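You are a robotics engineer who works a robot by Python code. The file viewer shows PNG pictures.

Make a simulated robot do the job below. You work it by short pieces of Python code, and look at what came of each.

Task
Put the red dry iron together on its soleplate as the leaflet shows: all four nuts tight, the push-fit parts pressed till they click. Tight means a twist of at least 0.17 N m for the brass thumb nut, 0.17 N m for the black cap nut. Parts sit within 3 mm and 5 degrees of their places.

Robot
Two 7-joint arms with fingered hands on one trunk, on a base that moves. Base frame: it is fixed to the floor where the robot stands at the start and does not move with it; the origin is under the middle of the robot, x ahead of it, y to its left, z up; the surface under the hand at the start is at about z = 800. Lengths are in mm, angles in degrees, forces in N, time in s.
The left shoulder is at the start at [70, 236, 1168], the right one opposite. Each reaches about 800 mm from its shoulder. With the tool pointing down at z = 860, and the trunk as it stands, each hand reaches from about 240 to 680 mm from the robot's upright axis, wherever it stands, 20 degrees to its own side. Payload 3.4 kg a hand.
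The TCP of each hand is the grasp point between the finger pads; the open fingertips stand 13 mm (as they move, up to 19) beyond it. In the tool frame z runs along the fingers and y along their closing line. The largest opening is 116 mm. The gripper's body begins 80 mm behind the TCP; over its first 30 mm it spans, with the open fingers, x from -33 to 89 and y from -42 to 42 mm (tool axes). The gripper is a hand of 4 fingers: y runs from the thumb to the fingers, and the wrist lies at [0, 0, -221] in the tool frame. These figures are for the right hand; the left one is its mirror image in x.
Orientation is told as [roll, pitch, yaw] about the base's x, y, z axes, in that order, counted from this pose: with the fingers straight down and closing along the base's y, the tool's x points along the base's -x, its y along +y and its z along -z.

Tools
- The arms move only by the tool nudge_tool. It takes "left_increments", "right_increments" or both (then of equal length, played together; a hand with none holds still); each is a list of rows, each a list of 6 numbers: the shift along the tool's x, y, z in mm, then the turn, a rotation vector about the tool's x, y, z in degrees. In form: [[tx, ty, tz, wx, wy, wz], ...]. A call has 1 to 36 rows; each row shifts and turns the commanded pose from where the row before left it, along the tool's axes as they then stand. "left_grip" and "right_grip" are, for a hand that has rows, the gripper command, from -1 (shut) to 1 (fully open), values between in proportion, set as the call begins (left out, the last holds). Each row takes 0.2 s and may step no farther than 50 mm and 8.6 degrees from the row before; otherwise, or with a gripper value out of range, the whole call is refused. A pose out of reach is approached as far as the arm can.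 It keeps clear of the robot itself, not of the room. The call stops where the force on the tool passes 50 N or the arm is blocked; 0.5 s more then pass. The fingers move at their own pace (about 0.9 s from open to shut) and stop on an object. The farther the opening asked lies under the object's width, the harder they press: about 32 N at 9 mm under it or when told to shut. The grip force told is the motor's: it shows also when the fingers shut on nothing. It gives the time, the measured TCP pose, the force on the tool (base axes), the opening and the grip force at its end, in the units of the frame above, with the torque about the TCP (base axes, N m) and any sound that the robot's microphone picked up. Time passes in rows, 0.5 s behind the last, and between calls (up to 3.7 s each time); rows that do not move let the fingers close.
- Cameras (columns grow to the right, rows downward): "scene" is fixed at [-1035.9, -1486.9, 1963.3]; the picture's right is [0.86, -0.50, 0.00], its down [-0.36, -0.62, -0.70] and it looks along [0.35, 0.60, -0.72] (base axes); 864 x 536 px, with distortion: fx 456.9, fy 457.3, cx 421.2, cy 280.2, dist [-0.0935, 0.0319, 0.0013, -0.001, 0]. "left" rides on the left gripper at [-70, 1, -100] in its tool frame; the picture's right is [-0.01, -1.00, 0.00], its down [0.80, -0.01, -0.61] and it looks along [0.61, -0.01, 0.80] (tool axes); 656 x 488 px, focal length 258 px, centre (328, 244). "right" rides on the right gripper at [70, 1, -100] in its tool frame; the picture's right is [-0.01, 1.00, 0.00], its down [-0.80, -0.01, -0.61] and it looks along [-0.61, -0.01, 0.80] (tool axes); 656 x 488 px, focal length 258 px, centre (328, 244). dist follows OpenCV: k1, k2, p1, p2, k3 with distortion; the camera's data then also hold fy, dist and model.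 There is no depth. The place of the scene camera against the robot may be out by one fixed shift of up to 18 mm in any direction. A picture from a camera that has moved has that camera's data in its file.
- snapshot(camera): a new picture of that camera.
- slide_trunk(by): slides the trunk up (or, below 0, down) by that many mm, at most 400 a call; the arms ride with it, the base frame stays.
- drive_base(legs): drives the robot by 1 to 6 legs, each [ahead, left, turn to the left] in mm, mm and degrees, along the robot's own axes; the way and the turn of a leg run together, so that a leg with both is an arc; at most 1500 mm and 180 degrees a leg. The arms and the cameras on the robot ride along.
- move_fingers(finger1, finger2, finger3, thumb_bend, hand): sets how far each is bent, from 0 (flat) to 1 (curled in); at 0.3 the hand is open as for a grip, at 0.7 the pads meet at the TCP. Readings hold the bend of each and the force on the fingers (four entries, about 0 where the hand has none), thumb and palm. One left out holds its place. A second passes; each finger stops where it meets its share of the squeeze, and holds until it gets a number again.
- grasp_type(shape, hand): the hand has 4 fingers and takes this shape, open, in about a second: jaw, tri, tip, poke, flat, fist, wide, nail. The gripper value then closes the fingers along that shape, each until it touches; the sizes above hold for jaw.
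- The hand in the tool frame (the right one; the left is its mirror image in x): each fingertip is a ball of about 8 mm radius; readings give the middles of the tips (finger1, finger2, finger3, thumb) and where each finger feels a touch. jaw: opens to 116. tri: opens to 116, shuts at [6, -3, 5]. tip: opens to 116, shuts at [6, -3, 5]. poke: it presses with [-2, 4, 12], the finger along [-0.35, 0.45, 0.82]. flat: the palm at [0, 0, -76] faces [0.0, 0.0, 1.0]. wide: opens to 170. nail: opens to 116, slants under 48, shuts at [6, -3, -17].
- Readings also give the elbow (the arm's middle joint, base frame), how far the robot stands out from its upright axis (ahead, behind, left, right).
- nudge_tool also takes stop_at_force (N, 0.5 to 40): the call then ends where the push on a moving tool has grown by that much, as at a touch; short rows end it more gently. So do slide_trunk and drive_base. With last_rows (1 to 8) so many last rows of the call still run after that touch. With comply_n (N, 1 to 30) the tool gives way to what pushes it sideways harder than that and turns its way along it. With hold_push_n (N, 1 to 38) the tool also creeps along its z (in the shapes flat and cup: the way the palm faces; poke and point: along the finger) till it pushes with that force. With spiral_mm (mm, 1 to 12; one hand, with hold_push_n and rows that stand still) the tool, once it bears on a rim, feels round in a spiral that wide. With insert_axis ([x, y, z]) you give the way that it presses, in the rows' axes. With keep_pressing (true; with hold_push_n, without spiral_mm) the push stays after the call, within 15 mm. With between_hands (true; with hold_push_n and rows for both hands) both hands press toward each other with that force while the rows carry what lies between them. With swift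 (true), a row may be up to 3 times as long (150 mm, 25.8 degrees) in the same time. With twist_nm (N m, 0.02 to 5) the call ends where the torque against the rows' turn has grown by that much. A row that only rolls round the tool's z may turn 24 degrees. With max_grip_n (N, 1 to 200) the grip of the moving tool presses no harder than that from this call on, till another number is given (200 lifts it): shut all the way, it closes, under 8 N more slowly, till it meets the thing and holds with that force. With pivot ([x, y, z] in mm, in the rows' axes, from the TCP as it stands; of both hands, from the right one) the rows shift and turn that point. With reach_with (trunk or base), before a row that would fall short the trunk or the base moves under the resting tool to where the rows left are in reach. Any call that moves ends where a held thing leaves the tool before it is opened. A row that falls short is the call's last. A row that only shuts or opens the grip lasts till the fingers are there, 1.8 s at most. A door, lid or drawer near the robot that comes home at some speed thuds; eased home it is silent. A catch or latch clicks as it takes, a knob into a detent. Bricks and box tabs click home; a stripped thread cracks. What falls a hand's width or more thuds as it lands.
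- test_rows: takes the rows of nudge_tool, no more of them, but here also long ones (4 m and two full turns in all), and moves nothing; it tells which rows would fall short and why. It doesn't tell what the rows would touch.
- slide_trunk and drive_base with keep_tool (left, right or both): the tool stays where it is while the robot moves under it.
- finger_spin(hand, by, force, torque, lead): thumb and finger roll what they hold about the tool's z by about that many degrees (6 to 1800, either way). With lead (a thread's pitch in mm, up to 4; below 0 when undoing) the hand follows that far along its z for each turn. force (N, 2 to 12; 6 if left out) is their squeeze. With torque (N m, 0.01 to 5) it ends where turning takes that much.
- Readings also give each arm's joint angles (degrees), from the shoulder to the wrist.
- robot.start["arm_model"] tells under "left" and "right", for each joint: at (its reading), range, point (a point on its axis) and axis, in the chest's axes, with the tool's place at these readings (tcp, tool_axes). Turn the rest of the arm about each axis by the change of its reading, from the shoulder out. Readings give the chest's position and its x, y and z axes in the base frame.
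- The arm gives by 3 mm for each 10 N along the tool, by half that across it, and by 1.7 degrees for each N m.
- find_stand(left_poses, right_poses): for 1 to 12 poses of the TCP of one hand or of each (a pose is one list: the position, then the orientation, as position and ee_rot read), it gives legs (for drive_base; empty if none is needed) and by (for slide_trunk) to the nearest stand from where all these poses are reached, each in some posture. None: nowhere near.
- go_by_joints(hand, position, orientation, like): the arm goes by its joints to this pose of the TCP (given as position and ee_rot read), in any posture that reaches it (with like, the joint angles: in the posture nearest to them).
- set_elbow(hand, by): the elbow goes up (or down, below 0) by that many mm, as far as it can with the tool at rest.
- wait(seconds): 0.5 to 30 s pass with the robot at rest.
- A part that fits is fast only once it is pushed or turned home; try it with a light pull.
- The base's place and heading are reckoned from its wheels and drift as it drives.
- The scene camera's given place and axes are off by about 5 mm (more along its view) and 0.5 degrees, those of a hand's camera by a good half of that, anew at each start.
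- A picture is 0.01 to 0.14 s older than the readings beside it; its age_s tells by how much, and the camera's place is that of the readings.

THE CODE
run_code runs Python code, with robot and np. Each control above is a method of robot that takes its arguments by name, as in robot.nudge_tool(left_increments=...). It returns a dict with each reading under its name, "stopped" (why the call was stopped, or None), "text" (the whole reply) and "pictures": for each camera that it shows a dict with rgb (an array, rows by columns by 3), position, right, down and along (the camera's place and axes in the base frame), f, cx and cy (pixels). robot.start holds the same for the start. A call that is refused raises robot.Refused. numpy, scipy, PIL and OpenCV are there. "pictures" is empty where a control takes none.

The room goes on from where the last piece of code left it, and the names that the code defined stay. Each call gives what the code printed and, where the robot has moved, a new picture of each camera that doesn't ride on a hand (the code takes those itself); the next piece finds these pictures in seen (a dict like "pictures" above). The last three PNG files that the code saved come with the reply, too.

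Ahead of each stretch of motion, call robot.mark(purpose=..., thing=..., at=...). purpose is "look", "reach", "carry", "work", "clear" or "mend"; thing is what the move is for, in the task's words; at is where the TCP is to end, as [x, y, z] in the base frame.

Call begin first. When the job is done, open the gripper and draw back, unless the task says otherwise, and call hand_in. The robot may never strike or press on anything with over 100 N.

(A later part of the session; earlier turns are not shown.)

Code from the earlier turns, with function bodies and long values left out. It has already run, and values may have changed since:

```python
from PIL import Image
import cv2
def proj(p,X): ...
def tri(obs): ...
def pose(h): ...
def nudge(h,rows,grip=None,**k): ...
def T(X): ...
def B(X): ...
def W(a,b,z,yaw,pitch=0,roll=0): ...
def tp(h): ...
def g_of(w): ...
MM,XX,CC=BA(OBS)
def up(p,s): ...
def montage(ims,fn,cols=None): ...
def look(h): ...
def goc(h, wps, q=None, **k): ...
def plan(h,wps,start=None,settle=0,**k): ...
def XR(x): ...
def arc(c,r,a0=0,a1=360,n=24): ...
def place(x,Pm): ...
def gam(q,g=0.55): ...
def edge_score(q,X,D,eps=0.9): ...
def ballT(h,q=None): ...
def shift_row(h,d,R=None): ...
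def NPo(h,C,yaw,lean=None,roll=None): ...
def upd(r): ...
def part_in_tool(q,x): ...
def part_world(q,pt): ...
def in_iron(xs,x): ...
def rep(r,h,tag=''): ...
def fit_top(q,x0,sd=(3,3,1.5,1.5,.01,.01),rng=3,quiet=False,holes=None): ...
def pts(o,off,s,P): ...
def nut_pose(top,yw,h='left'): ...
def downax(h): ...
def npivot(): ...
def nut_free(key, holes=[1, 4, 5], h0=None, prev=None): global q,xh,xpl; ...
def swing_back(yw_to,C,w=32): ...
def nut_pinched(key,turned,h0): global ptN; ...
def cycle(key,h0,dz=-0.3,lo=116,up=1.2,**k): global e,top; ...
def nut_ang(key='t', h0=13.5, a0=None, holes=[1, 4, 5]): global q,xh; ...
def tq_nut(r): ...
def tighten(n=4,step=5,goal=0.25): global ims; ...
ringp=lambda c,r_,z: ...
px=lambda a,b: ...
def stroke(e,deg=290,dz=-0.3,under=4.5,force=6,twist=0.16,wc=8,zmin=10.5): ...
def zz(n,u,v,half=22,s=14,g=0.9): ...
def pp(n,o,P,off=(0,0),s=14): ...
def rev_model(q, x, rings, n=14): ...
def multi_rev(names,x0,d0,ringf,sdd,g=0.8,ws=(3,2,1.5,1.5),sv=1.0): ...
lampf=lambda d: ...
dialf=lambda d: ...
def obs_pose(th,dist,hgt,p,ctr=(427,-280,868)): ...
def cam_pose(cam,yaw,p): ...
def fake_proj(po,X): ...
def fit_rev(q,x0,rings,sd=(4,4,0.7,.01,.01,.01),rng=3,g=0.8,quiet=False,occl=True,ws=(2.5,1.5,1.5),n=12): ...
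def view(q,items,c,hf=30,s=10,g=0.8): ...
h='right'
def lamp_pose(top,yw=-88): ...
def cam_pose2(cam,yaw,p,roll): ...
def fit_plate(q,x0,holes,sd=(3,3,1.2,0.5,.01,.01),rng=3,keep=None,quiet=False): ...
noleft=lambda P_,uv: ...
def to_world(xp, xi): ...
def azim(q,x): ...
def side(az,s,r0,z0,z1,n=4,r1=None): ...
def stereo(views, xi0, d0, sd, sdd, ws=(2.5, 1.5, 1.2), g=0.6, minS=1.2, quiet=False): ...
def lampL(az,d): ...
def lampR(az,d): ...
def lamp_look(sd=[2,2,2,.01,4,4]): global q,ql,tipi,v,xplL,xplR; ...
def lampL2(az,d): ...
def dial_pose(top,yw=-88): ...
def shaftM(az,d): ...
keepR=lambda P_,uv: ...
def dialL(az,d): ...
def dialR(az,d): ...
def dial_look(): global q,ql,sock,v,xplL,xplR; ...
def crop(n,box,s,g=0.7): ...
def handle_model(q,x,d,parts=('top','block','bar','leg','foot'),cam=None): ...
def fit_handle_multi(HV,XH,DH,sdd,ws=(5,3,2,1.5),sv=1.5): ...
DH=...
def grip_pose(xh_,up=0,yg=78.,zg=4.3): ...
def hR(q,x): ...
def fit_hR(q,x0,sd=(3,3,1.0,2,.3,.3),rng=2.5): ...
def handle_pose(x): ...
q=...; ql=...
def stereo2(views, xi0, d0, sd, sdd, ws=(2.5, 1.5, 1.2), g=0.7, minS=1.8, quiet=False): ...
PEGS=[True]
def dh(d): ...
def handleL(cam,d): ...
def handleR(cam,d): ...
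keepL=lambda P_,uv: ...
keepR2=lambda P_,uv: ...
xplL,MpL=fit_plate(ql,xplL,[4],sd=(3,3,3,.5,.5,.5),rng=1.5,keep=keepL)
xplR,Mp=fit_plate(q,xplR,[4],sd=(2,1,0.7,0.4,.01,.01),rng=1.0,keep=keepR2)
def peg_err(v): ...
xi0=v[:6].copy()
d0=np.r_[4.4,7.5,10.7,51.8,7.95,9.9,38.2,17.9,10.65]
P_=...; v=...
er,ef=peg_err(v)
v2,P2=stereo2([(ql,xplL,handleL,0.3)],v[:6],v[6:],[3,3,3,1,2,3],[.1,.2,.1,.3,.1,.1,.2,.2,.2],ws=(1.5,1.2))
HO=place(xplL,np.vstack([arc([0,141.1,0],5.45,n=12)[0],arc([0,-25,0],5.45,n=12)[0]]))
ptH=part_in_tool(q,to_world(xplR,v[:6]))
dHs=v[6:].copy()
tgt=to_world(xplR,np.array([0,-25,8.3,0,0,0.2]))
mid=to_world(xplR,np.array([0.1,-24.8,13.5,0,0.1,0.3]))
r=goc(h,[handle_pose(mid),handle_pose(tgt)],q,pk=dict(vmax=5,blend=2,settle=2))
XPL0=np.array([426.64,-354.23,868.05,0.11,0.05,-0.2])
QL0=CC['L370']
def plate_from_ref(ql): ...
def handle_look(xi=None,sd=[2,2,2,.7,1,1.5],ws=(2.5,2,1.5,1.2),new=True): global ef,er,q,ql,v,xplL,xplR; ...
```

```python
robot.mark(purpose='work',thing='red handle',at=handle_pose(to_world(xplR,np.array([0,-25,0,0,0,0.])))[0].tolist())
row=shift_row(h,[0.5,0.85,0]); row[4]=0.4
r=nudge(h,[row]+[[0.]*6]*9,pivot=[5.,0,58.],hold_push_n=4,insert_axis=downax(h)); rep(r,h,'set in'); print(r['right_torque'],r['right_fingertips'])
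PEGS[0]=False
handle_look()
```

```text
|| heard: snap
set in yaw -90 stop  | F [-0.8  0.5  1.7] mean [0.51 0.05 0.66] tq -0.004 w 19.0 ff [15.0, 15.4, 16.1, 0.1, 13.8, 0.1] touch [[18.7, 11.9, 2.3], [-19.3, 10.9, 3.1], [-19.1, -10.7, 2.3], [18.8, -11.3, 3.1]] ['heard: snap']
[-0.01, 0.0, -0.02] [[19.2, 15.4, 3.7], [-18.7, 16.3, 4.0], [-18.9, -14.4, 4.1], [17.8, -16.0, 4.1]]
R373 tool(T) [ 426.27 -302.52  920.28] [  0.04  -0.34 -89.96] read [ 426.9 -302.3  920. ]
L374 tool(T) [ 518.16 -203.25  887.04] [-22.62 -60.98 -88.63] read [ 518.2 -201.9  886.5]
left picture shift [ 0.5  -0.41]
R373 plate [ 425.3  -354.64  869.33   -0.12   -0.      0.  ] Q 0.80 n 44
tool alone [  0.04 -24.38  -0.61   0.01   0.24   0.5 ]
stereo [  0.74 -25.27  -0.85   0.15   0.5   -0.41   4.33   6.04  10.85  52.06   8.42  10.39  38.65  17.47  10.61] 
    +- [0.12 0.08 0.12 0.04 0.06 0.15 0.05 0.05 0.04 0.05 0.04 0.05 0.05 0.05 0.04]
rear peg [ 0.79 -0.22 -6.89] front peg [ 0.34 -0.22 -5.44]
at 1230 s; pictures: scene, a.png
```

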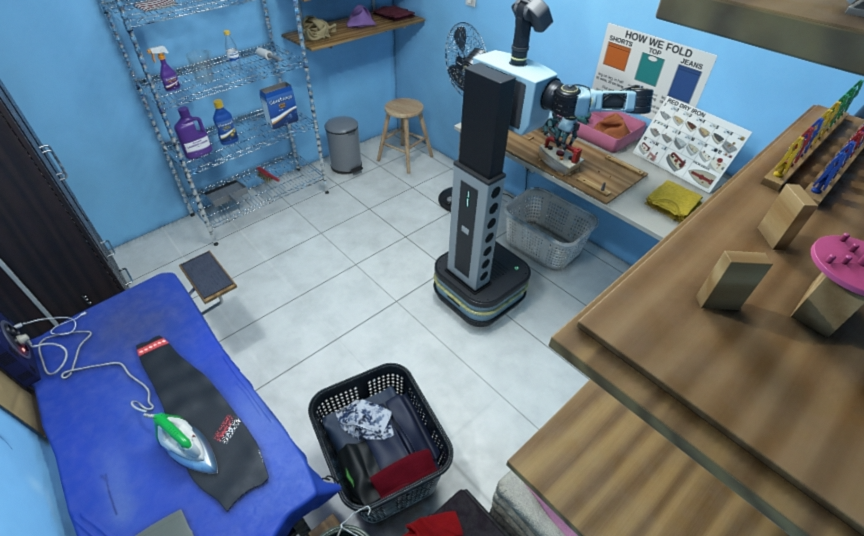

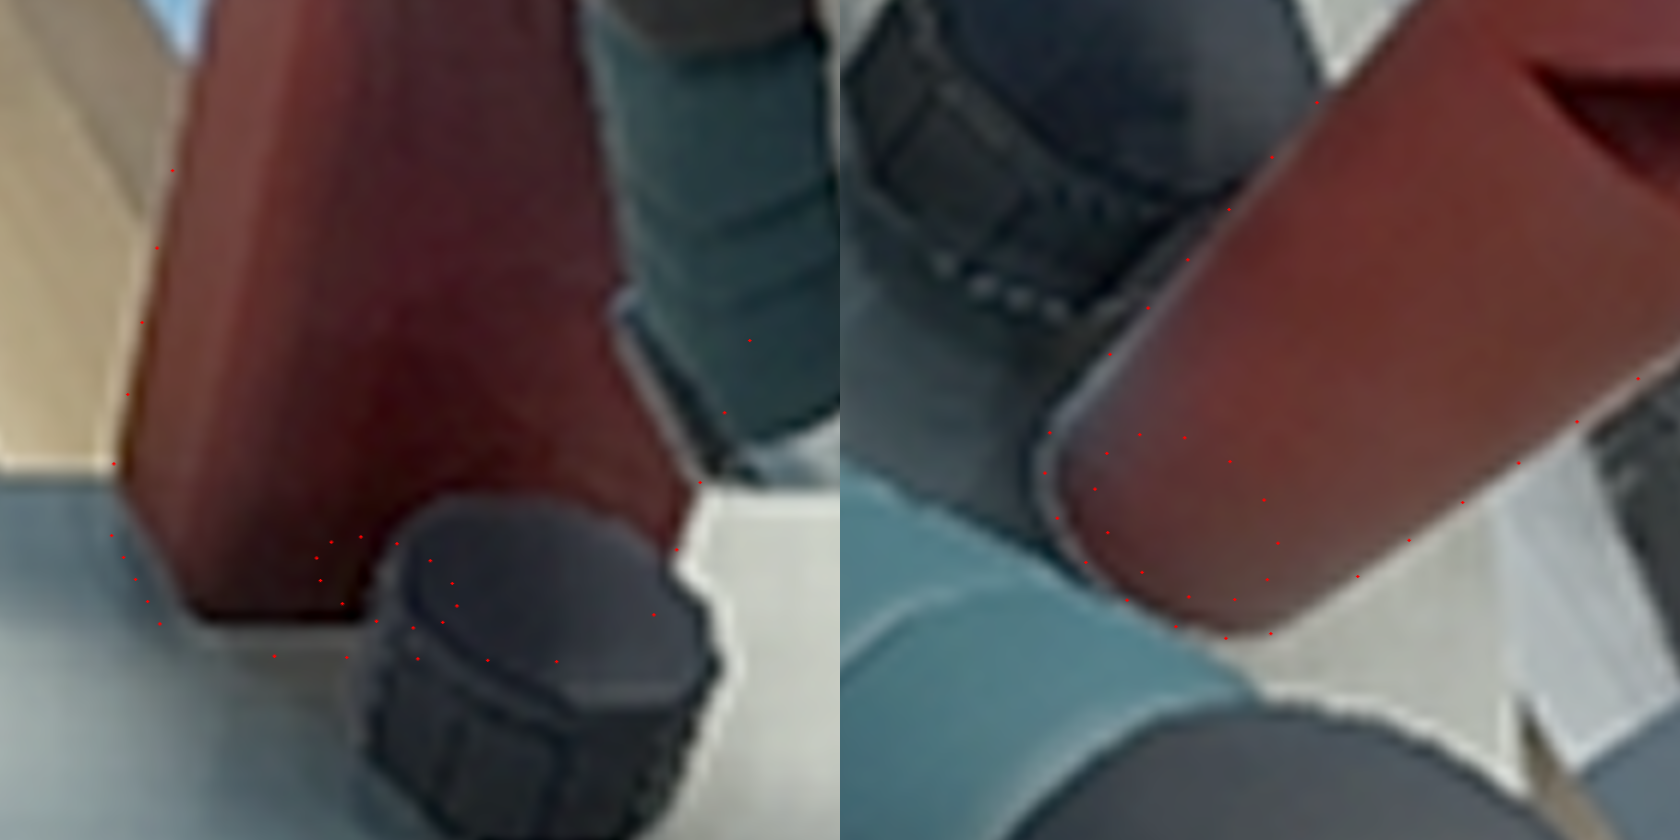

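```python
z0=tp(h)[0][2]
r=nudge(h,[[0.]*6]*5,hold_push_n=10,insert_axis=downax(h)); rep(r,h,'press'); print(tp(h)[0][2]-z0,r['right_torque'])
handle_look(xi=np.array([0.2,-25,0.6,0,0,0]),ws=(2,1.5,1.2))
Fz=r['right_force'][2]
r=nudge(h,[shift_row(h,[0,0,(Fz+4.0)*0.3/2])]*2+[[0.]*6]*3); rep(r,h,'pull'); print(tp(h)[0][2]-z0,r['right_torque'])
im1=np.array(Image.open('a.png')); handle_look(xi=np.array([0.2,-25,0.6,0,0,0]),ws=(2,1.5,1.2)); Image.fromarray(im1).save('b.png')
```

```text
press yaw -90 stop  | F [ 0.7 -0.3  8.5] mean [0.72 0.13 6.52] tq -0.022 w 18.9 ff [15.0, 15.6, 15.6, 0.0, 13.0, 0.1] touch [[19.1, 9.9, 3.4], [-19.4, 10.4, 2.1], [-18.9, -10.7, 3.3], [18.6, -11.2, 2.4]] []
-1.7999999999999545 [0.01, -0.02, -0.01]
R375 tool(T) [ 426.5  -302.27  918.49] [  0.09  -0.43 -89.9 ] read [ 426.3 -302.7  918.2]
L376 tool(T) [ 518.06 -203.22  886.93] [-22.62 -60.98 -88.63] read [ 518.2 -201.9  886.5]
left picture shift [ 0.11 -0.12]
R375 plate [ 425.76 -354.12  867.74    0.01   -0.      0.  ] Q 0.80 n 45
tool alone [  0.2 -25.    0.6   0.    0.    0. ]
stereo [  0.1  -25.7    1.07   0.15  -0.42   0.11   4.33   6.04  10.84  52.04   8.41  10.4   38.65  17.48  10.63] 
    +- [0.13 0.08 0.11 0.04 0.06 0.16 0.05 0.05 0.04 0.05 0.05 0.05 0.05 0.05 0.04]
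rear peg [ 0.09 -0.75 -4.97] front peg [-0.34 -0.75 -6.17]
pull yaw -90 stop  | F [ 0.5  0.7 -2.4] mean [ 1.03  1.32 -1.14] tq -0.060 w 18.9 ff [15.6, 16.0, 16.3, 0.0, 13.3, 0.0] touch [[18.8, 10.2, 4.2], [-18.8, 11.3, 1.4], [-19.0, -11.1, 3.0], [17.5, -12.1, 2.1]] []
-1.3999999999999773 [0.03, 0.0, -0.05]
R377 tool(T) [ 426.37 -302.39  918.78] [ -0.03  -0.43 -89.9 ] read [ 426.2 -302.7  918.6]
L378 tool(T) [ 518.44 -203.17  886.94] [-22.67 -60.96 -88.59] read [ 518.5 -201.9  886.5]
left picture shift [ 3.33 -2.49]
R377 plate [ 425.63 -354.34  867.75   -0.     -0.      0.  ] Q 0.74 n 43
tool alone [  0.2 -25.    0.6   0.    0.    0. ]
stereo [  2.64 -25.18  -0.2    0.34  -0.29  -2.26   4.33   6.04  10.83  52.04   8.42  10.4   38.67  17.49  10.66] 
    +- [0.14 0.08 0.13 0.05 0.07 0.16 0.05 0.05 0.04 0.05 0.05 0.05 0.05 0.05 0.04]
rear peg [ 2.88 -0.21 -6.24] front peg [ 1.94 -0.21 -7.13]
at 1233 s; pictures: scene, a.png, b.png
```

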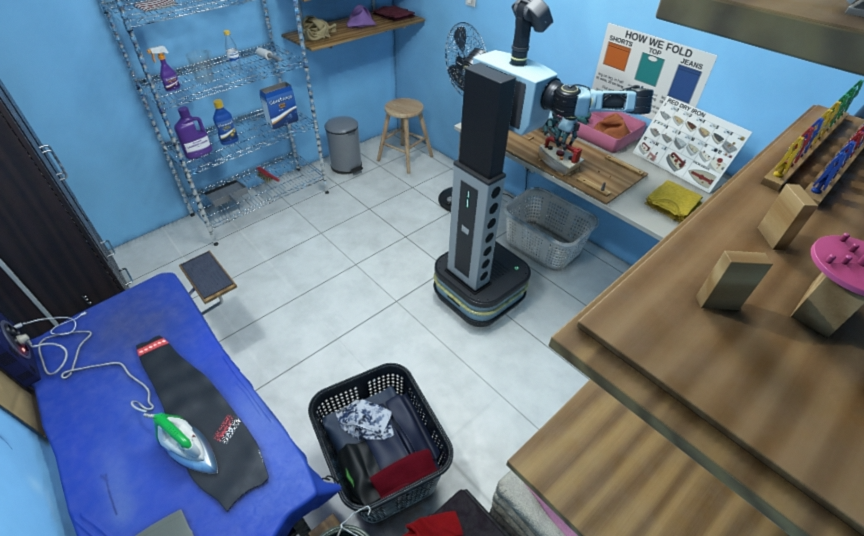

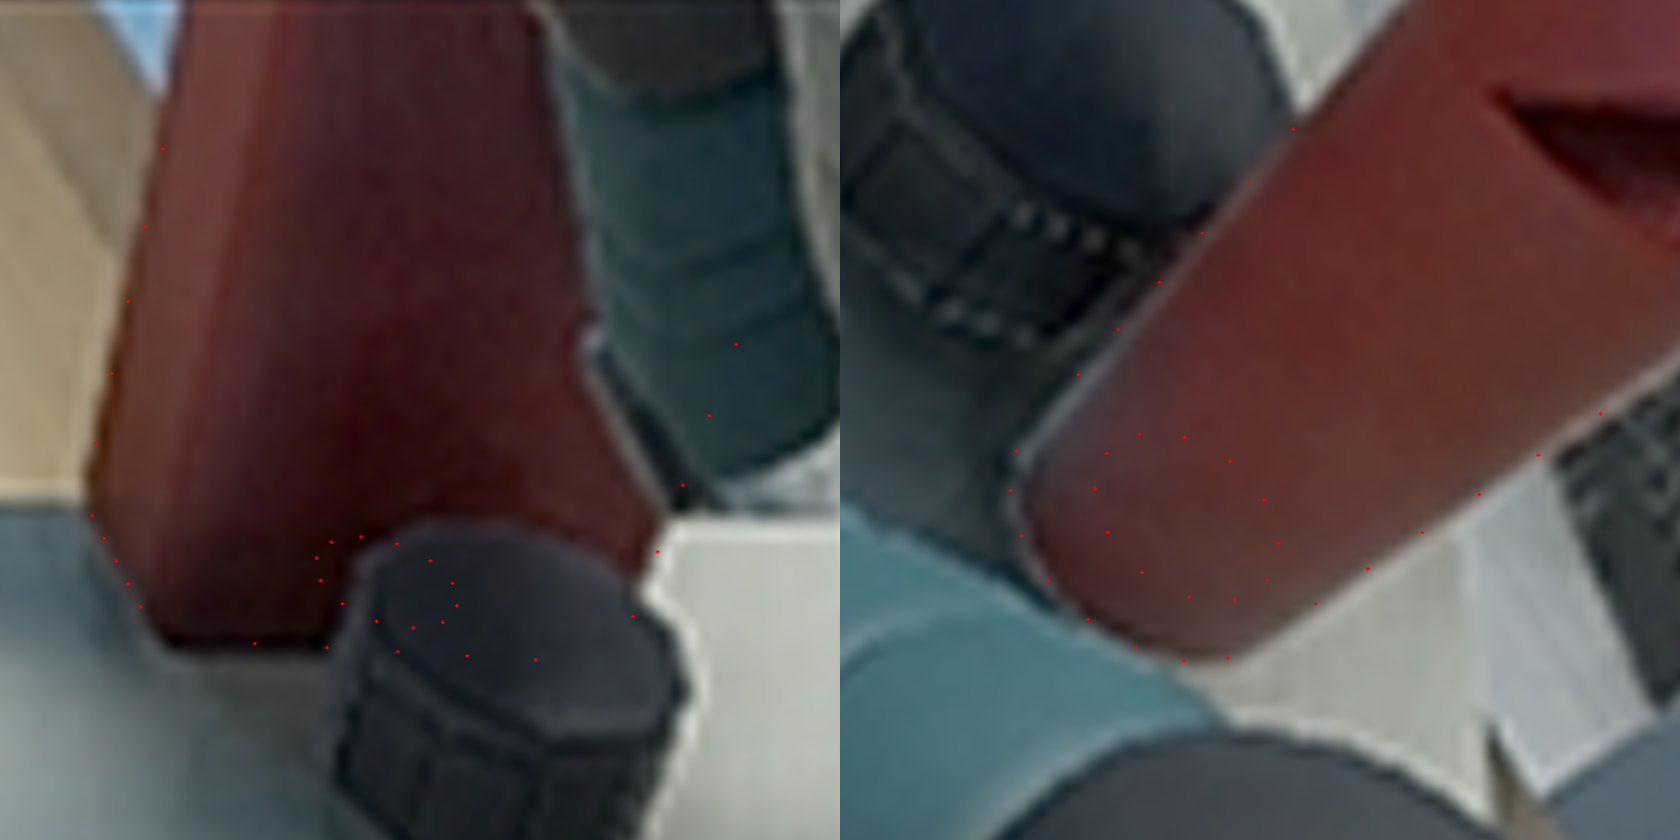

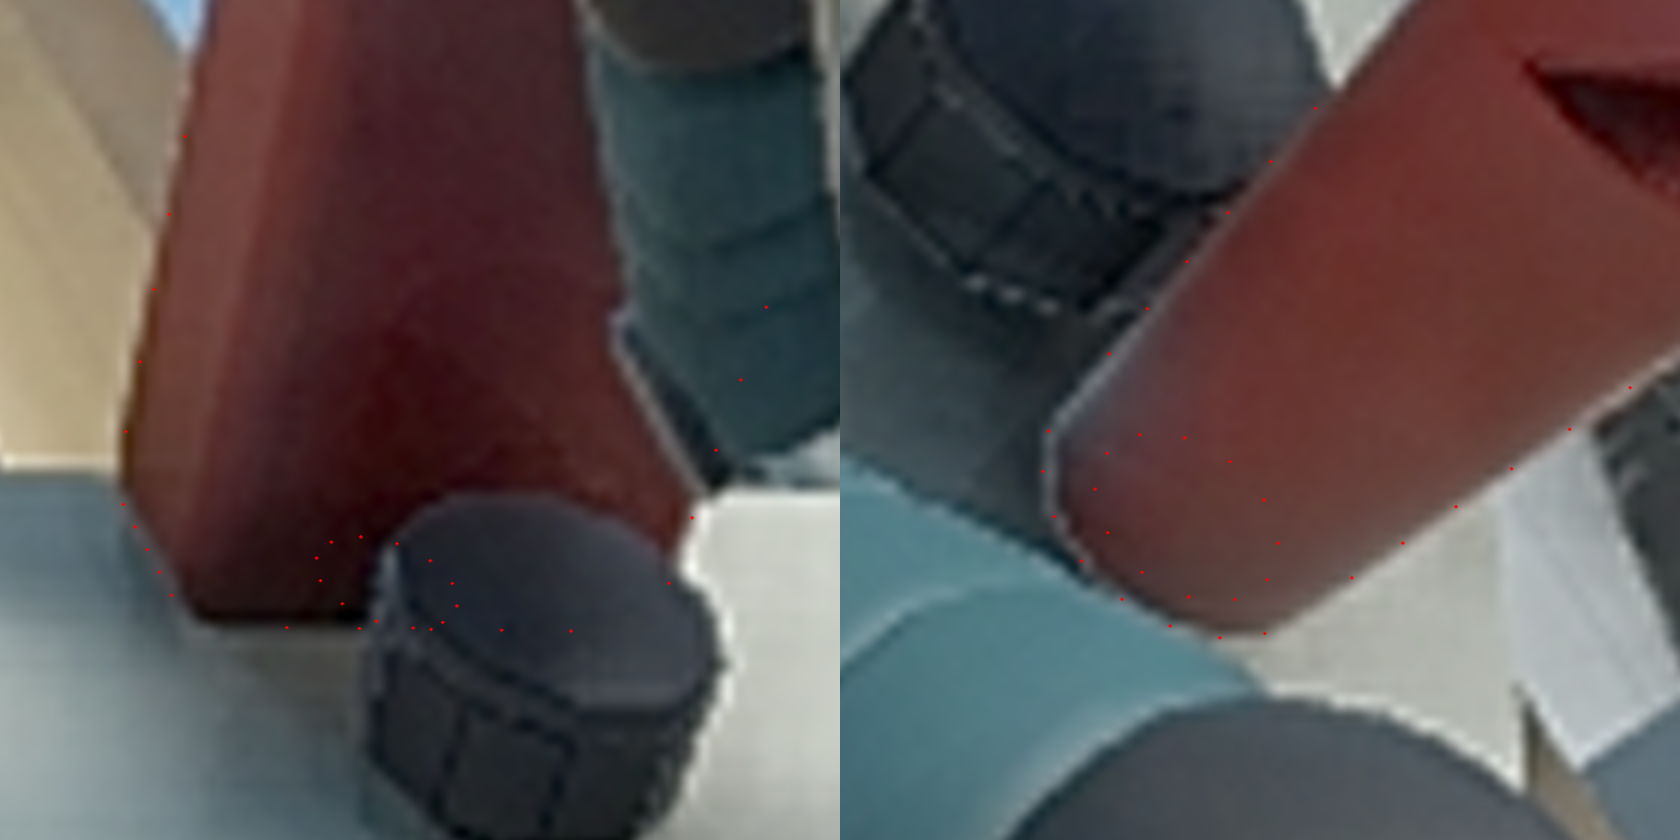

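```python
r=nudge(h,[shift_row(h,[0,0,0.9])]+[[0.]*6]*3); rep(r,h,'pull'); print(tp(h)[0][2]-z0,r['right_torque'])
ql=look('left'); montage([view(ql,[],place(XPL0,[0,-25,10]),35,12,0.7),view(ql,[],place(XPL0,[0,141,8]),35,12,0.7)],'a.png')
```

```text
pull yaw -90 stop  | F [ 1.2  1.5 -4.5] mean [ 0.83  1.75 -4.94] tq -0.092 w 18.9 ff [15.6, 16.0, 16.6, 0.0, 13.3, 0.1] touch [[18.5, 10.8, 3.2], [-18.7, 11.8, 1.9], [-19.2, -10.7, 3.0], [17.9, -11.0, 1.3]] []
-1.2999999999999545 [-0.03, 0.02, -0.07]
L379 tool(T) [ 518.51 -203.28  886.94] [-22.68 -60.97 -88.58] read [ 518.6 -201.9  886.5]
at 1234 s; pictures: scene, a.png
```

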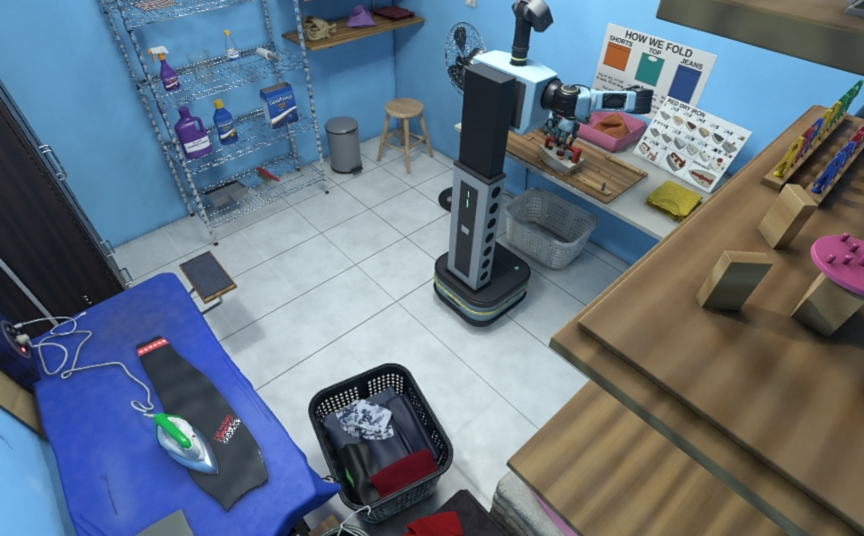

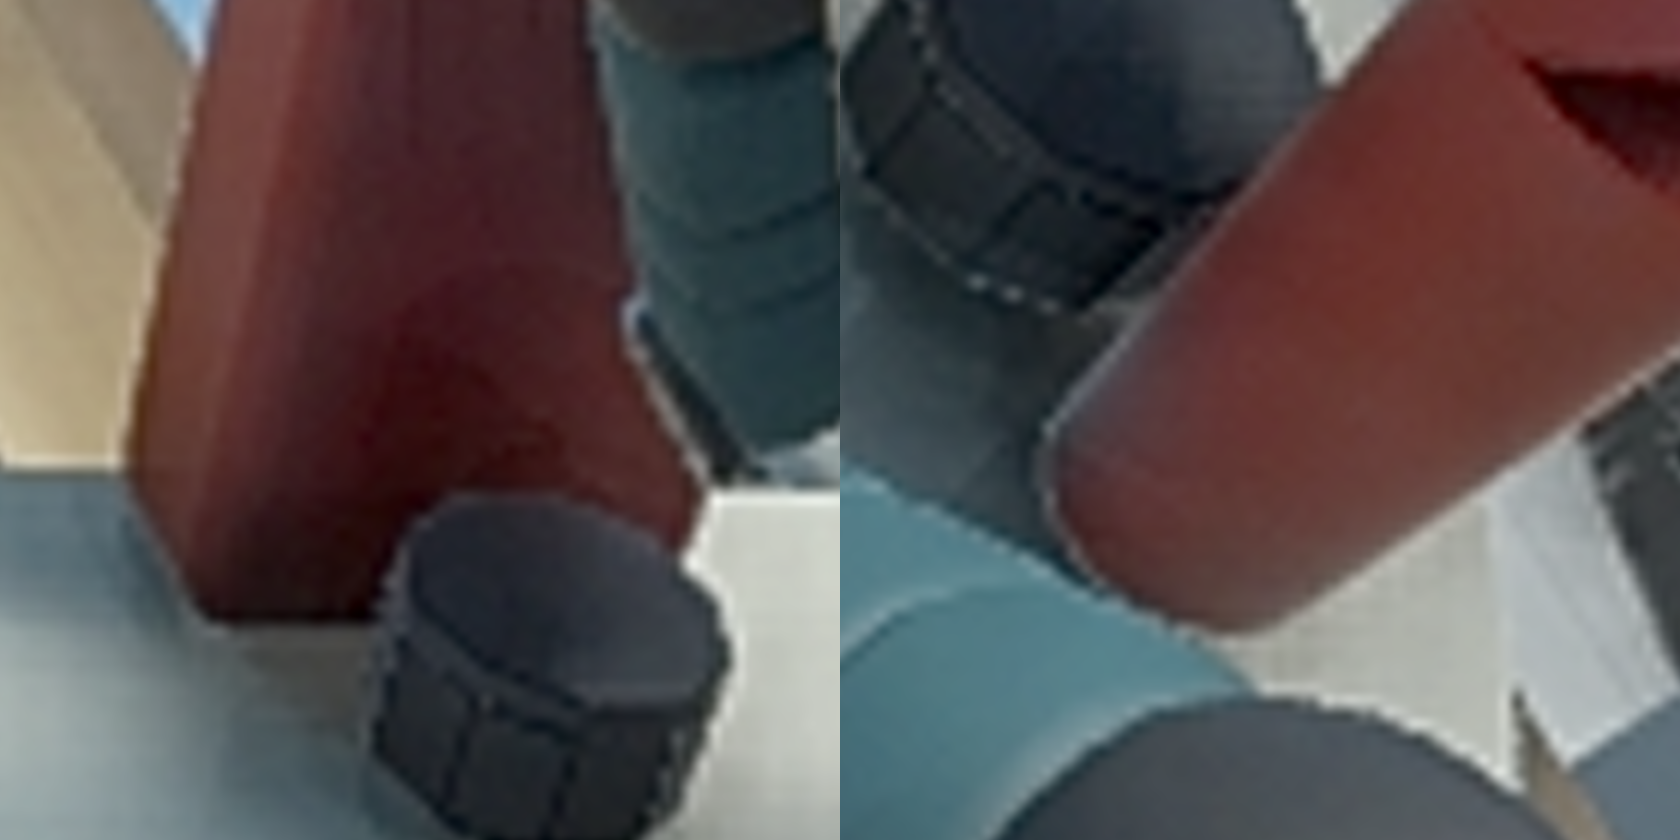

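```python
Image.fromarray(np.hstack([crop('L304',(88,215,148,275),11),crop('R333',(306,310,350,370),11),crop('R322',(176,52,236,112),11)])).save('a.png')
Image.fromarray(np.hstack([crop('L313',(62,236,122,296),11),crop('L334',(280,0,340,60),11),crop('R335',(306,288,350,348),11)])).save('b.png')
```

```text
at 1234 s; pictures: a.png, b.png
```

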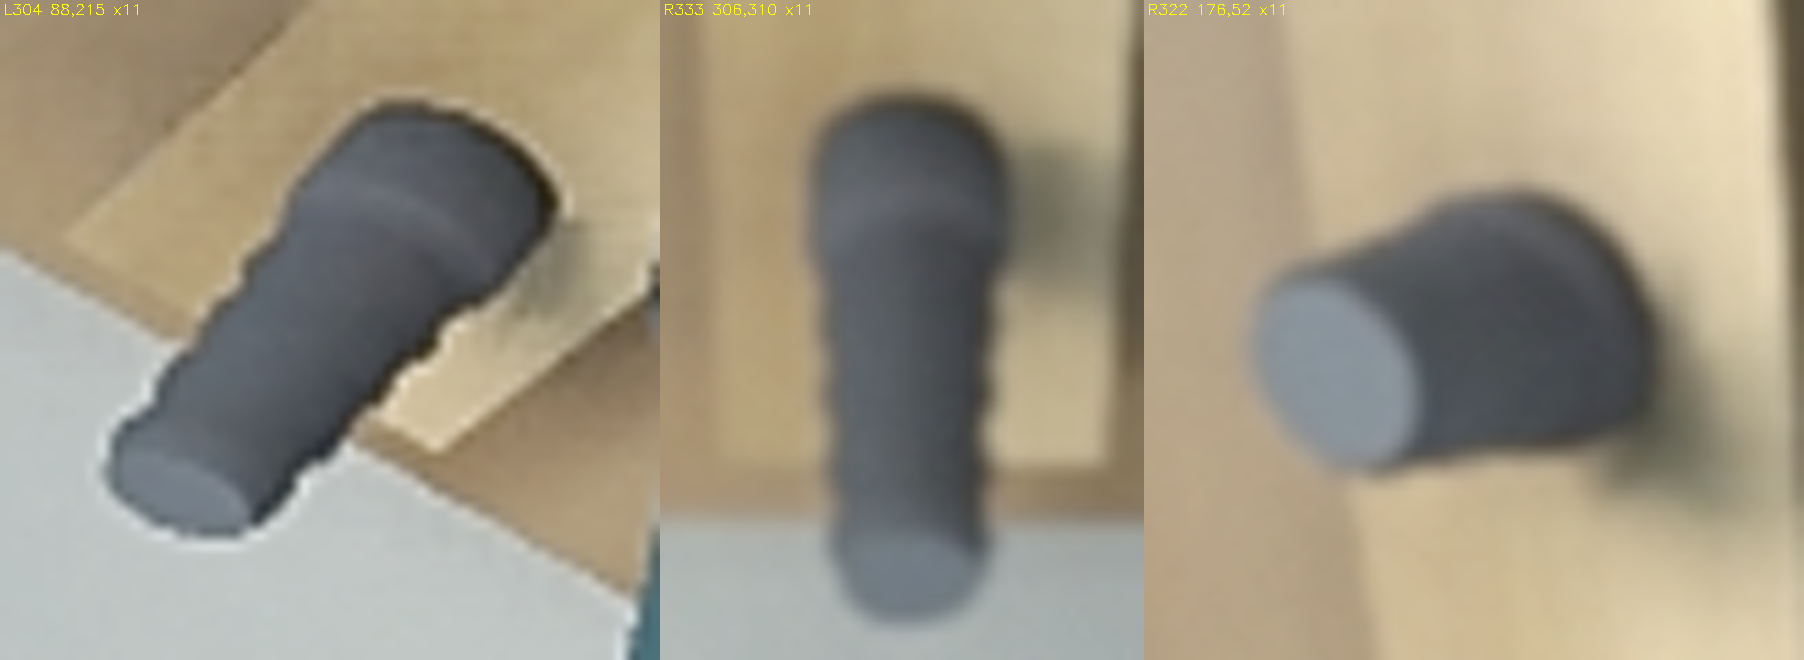

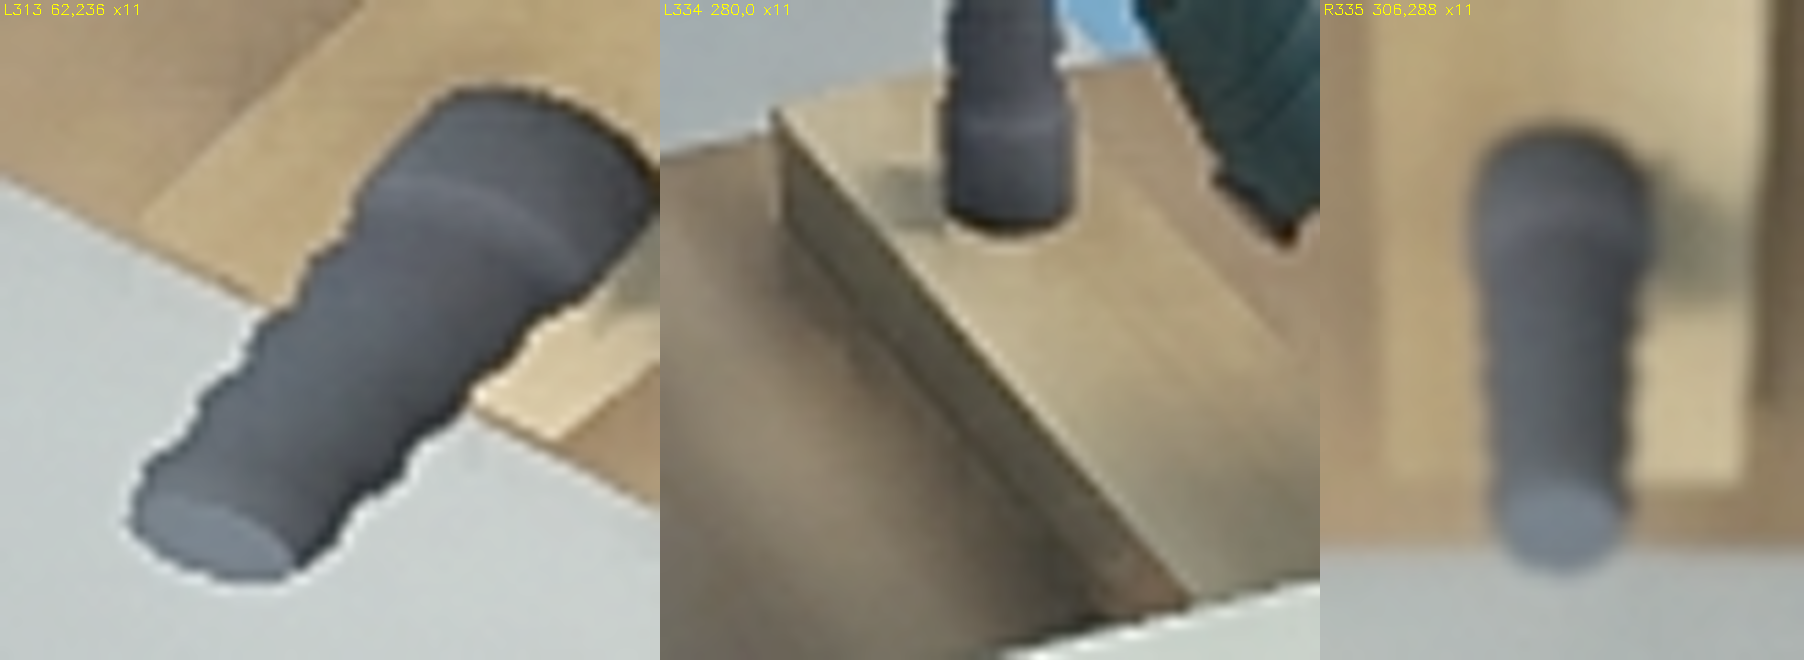

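```python
Xs,res=tri([(CC['L304'],*pts((88,215),(0,0),11,[(178,495)])[0]),(CC['R333'],*pts((306,310),(660,0),11,[(912,578)])[0]),(CC['R322'],*pts((176,52),(1144,0),11,[(1338,372)])[0]),(CC['L313'],*pts((62,236),(0,0),11,[(213,540)])[0]),(CC['R335'],*pts((306,288),(1320,0),11,[(1560,528)])[0])]); print(T(Xs),res)
slf=lambda d:[(d[0],0,'all'),(d[1],-d[2],'near')]
vs,ims=multi_rev(['L304','L313','R322','R333','R335'],T(Xs),[4.5,7.2,T(Xs)[2]-823.2],slf,np.array([1,1,3]),ws=(3,2,1.5),sv=1.2)
montage(ims,'a.png',cols=4)
# the hole in the handle's block
xh_,M=fit_hR(CC['R364'],[670.92,-587.9,823.23,0.99,0,0]); Mh=arc([0,DH[3],DH[2]],4,n=16)
for rr in (3.6,4.0,4.4,4.8): 
    Mh=arc([0,DH[3],DH[2]],rr,n=16); print(rr,edge_score(gam(CC['R364'],0.8),place(xh_,Mh[0]),Mh[1]@XR(xh_)[1].T,0.7).mean())
Image.fromarray(view(CC['R364'],[place(xh_,arc([0,DH[3],DH[2]],4.2,n=16)[0]),place(xh_,M[0])],place(xh_,[0,0,DH[2]]),32,14)).save('b.png')
```

```text
[ 401.21874022 -556.54661959  861.46363557] [array([-1.5, -0.5]), array([ 1.5, -2. ]), array([ 1.2, -0.2]), array([-3.6,  0.6]), array([0.8, 0.2])]
centre [ 401.09 -557.62  860.65] dims [ 4.79  7.63 36.73] offsets [[1.2, 1.3, 0.7], [1.5, 1.3, -0.5], [-1.0, 0.5, 0.7], [-1.2, -1.7, 0.5], [-0.5, -1.4, -1.4]]
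R364 handle [ 670.91 -587.95  823.18    0.99   -0.51    0.27] Q 0.82 n 66
3.6 8.005672
4.0 7.958331
4.4 7.317935
4.8 6.3869095
at 1234 s; pictures: a.png, b.png
```

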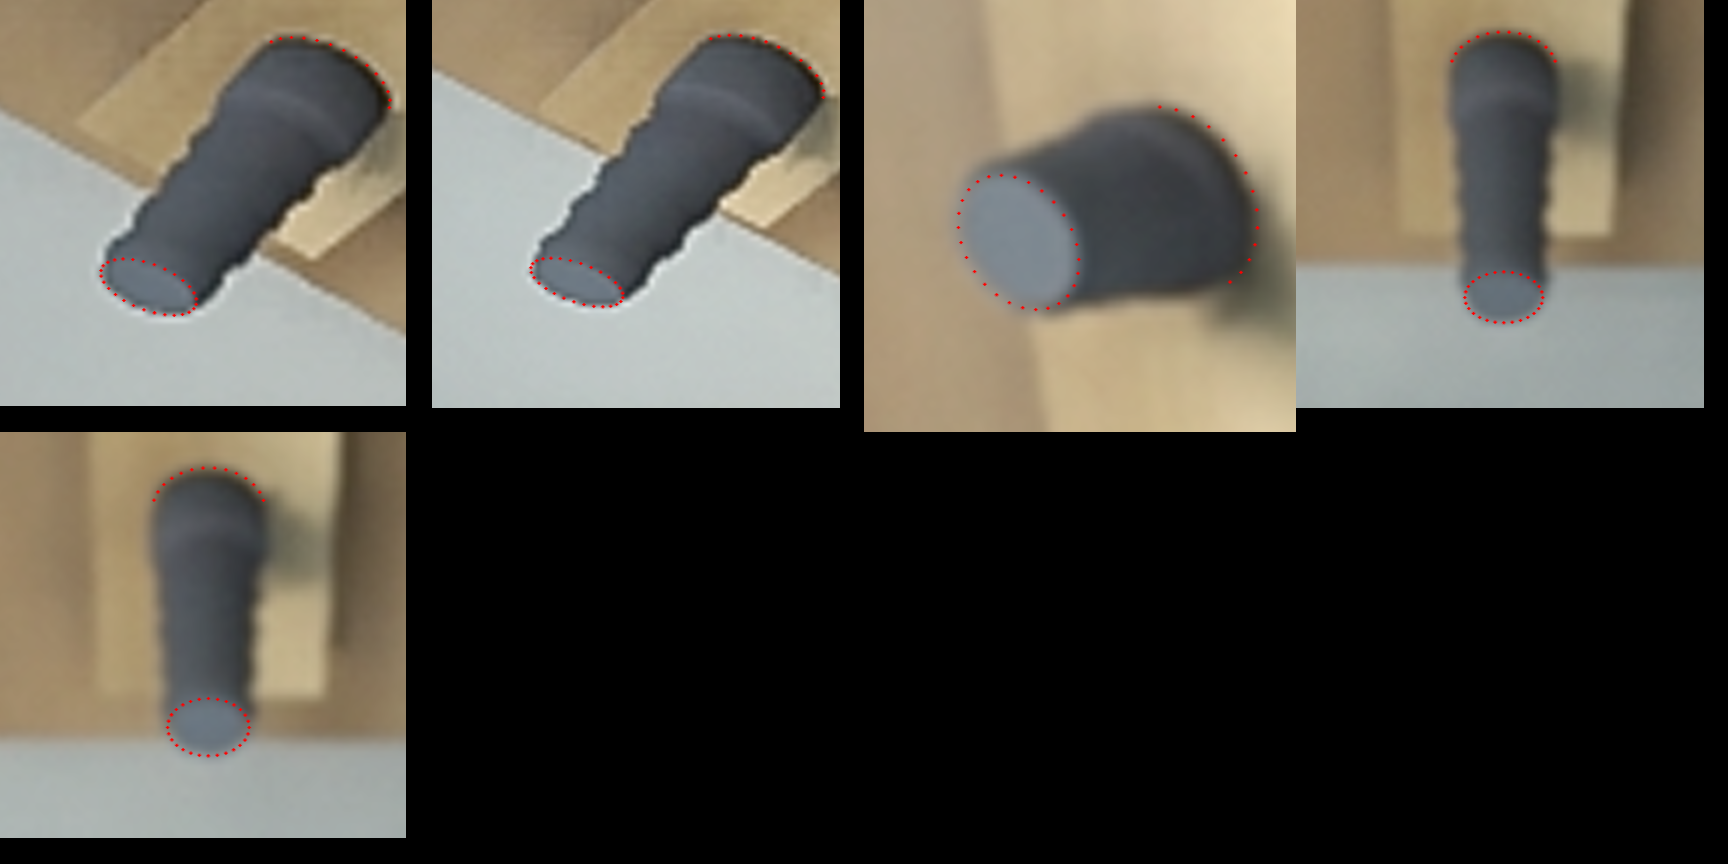

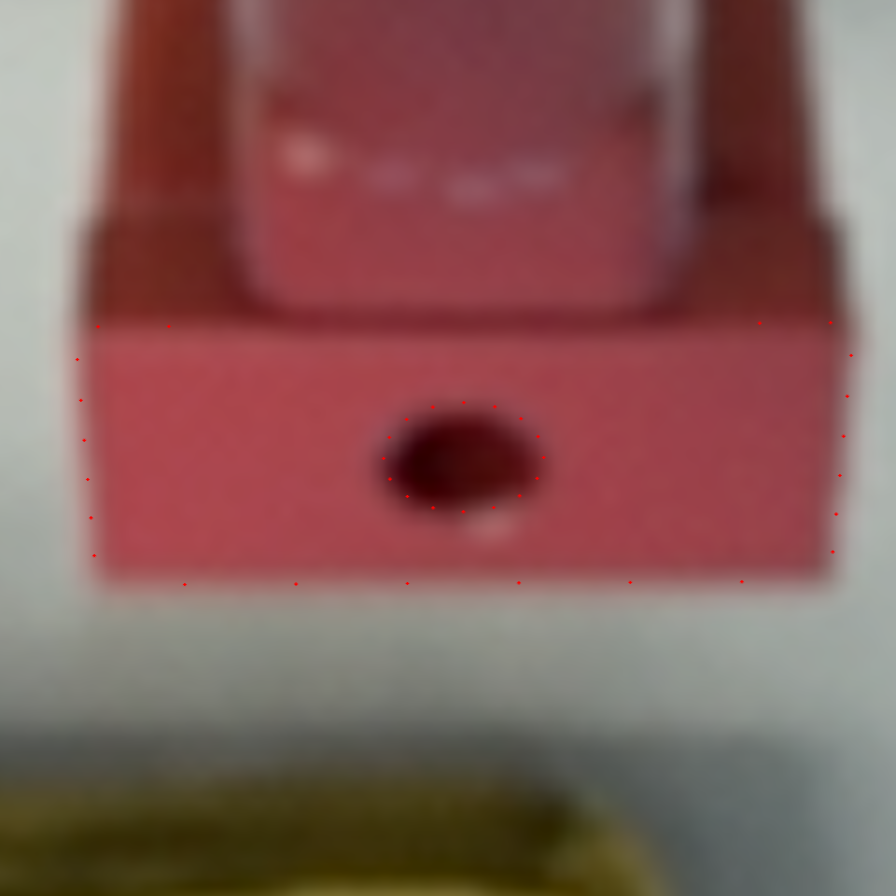

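```python
XS=np.array([399.8,-558.5,860.3,0,0,0]); t0=tp(h)[0]
OBS2=cam_pose2([552,-235,1003],-114,77,-14); print(T(OBS2[0]).round(),[fake_proj(OBS2,X).tolist() for X in [(426,-379,930),(426,-379,975),(426,-379,868),(426,-294,880)]])
wps=[W(t0[0],t0[1],t0[2]+36,-90),W(445,-400,968,-89,3),NPo(h,[420,-520,915],-88),NPo(h,[XS[0],XS[1],878],-88)]
b=[shift_row(h,[0,0,-1.2])]+plan(h,wps,start=(pose(h)[0],pose(h)[1]),blend=14,vmax=36); a=[[0.]*6]*3+plan('left',[OBS2],vmax=14,nmin=len(b)-3)
n=max(len(a),len(b))+2; a+=[[0.]*6]*(n-len(a)); b+=[[0.]*6]*(n-len(b)); print(n)
t=robot.test_rows(left_increments=a,right_increments=b); print(t['text'][:500])
```

```text
[ 502. -303.  915.] [[395.0, 125.0], [429.0, 50.0], [364.0, 192.0], [422.0, 264.0]]
15
every row is in reach
left fingertips at the last pose, as now bent (base frame): [[560.0, -227.0, 928.0], [553.0, -215.0, 892.0], [530.0, -212.0, 897.0], [537.0, -222.0, 933.0]]
right fingertips at the last pose, as now bent (base frame): [[496.0, -442.0, 885.0], [503.0, -479.0, 880.0], [474.0, -485.0, 880.0], [466.0, -450.0, 885.0]]
at 1234 s; pictures: scene
```

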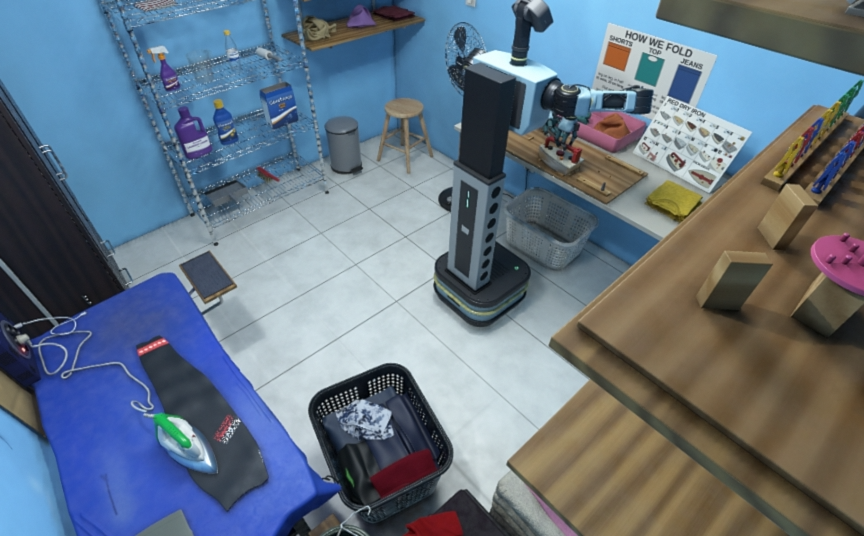

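```python
OBS2=cam_pose2([562,-228,1003],-114,77,-14)
b=[shift_row(h,[0,0,-1.2]),[0.]*6]+plan(h,wps,blend=12,vmax=36); a=[[0.]*6]*4+plan('left',[OBS2],vmax=14,nmin=len(b)-4)
n=max(len(a),len(b))+2; a+=[[0.]*6]*(n-len(a)); b+=[[0.]*6]*(n-len(b))
t=robot.test_rows(left_increments=a,right_increments=b); print(t['text'][:60])
if 'short' not in t['text']:
    robot.mark(purpose='reach',thing='cord sleeve',at=NPo(h,[XS[0],XS[1],845],-88)[0].tolist())
    r=upd(robot.nudge_tool(left_increments=a,right_increments=b,right_grip=g_of(34))); rep(r,h,'over')
    q=look(h); ql=look('left'); RS=[(4.79,0,'all'),(7.6,-36.8,'near')]
    xs_,M=fit_rev(q,XS,RS,rng=4,sd=(4,4,1,.01,.01,.01)); print(xs_[:3]-ballT(h,q))
    Image.fromarray(view(q,[place(xs_,M[0])],B(xs_[:3]),hf=60,s=7)).save('a.png'); Image.fromarray(up(gam(ql,0.75),3)[:1100]).save('b.png')
```

```text
every row is in reach
left fingertips at the last pose, as n
over yaw -88 stop  | F [ 0.  -0.5  0.2] mean [-0.02 -0.32 -0.35] tq 0.020 w 33.8 ff [0.1, 0.0, 0.0, 0.1, 0.0, 0.0] touch None []
R380 tool(T) [ 397.65 -541.44  885.29] [  0.48   8.12 -88.12] read [ 397.9 -540.   885.6]
L381 tool(T) [ 511.16 -298.18  914.56] [-45.68 -70.75 -66.65] read [ 512.  -297.1  915.1]
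R380 fit [ 401.08 -558.26  860.67    0.      0.      0.  ] Q 0.89 n 36
[  2.79000059   1.27357067 -16.9890959 ]
at 1237 s; pictures: scene, a.png, b.png
```

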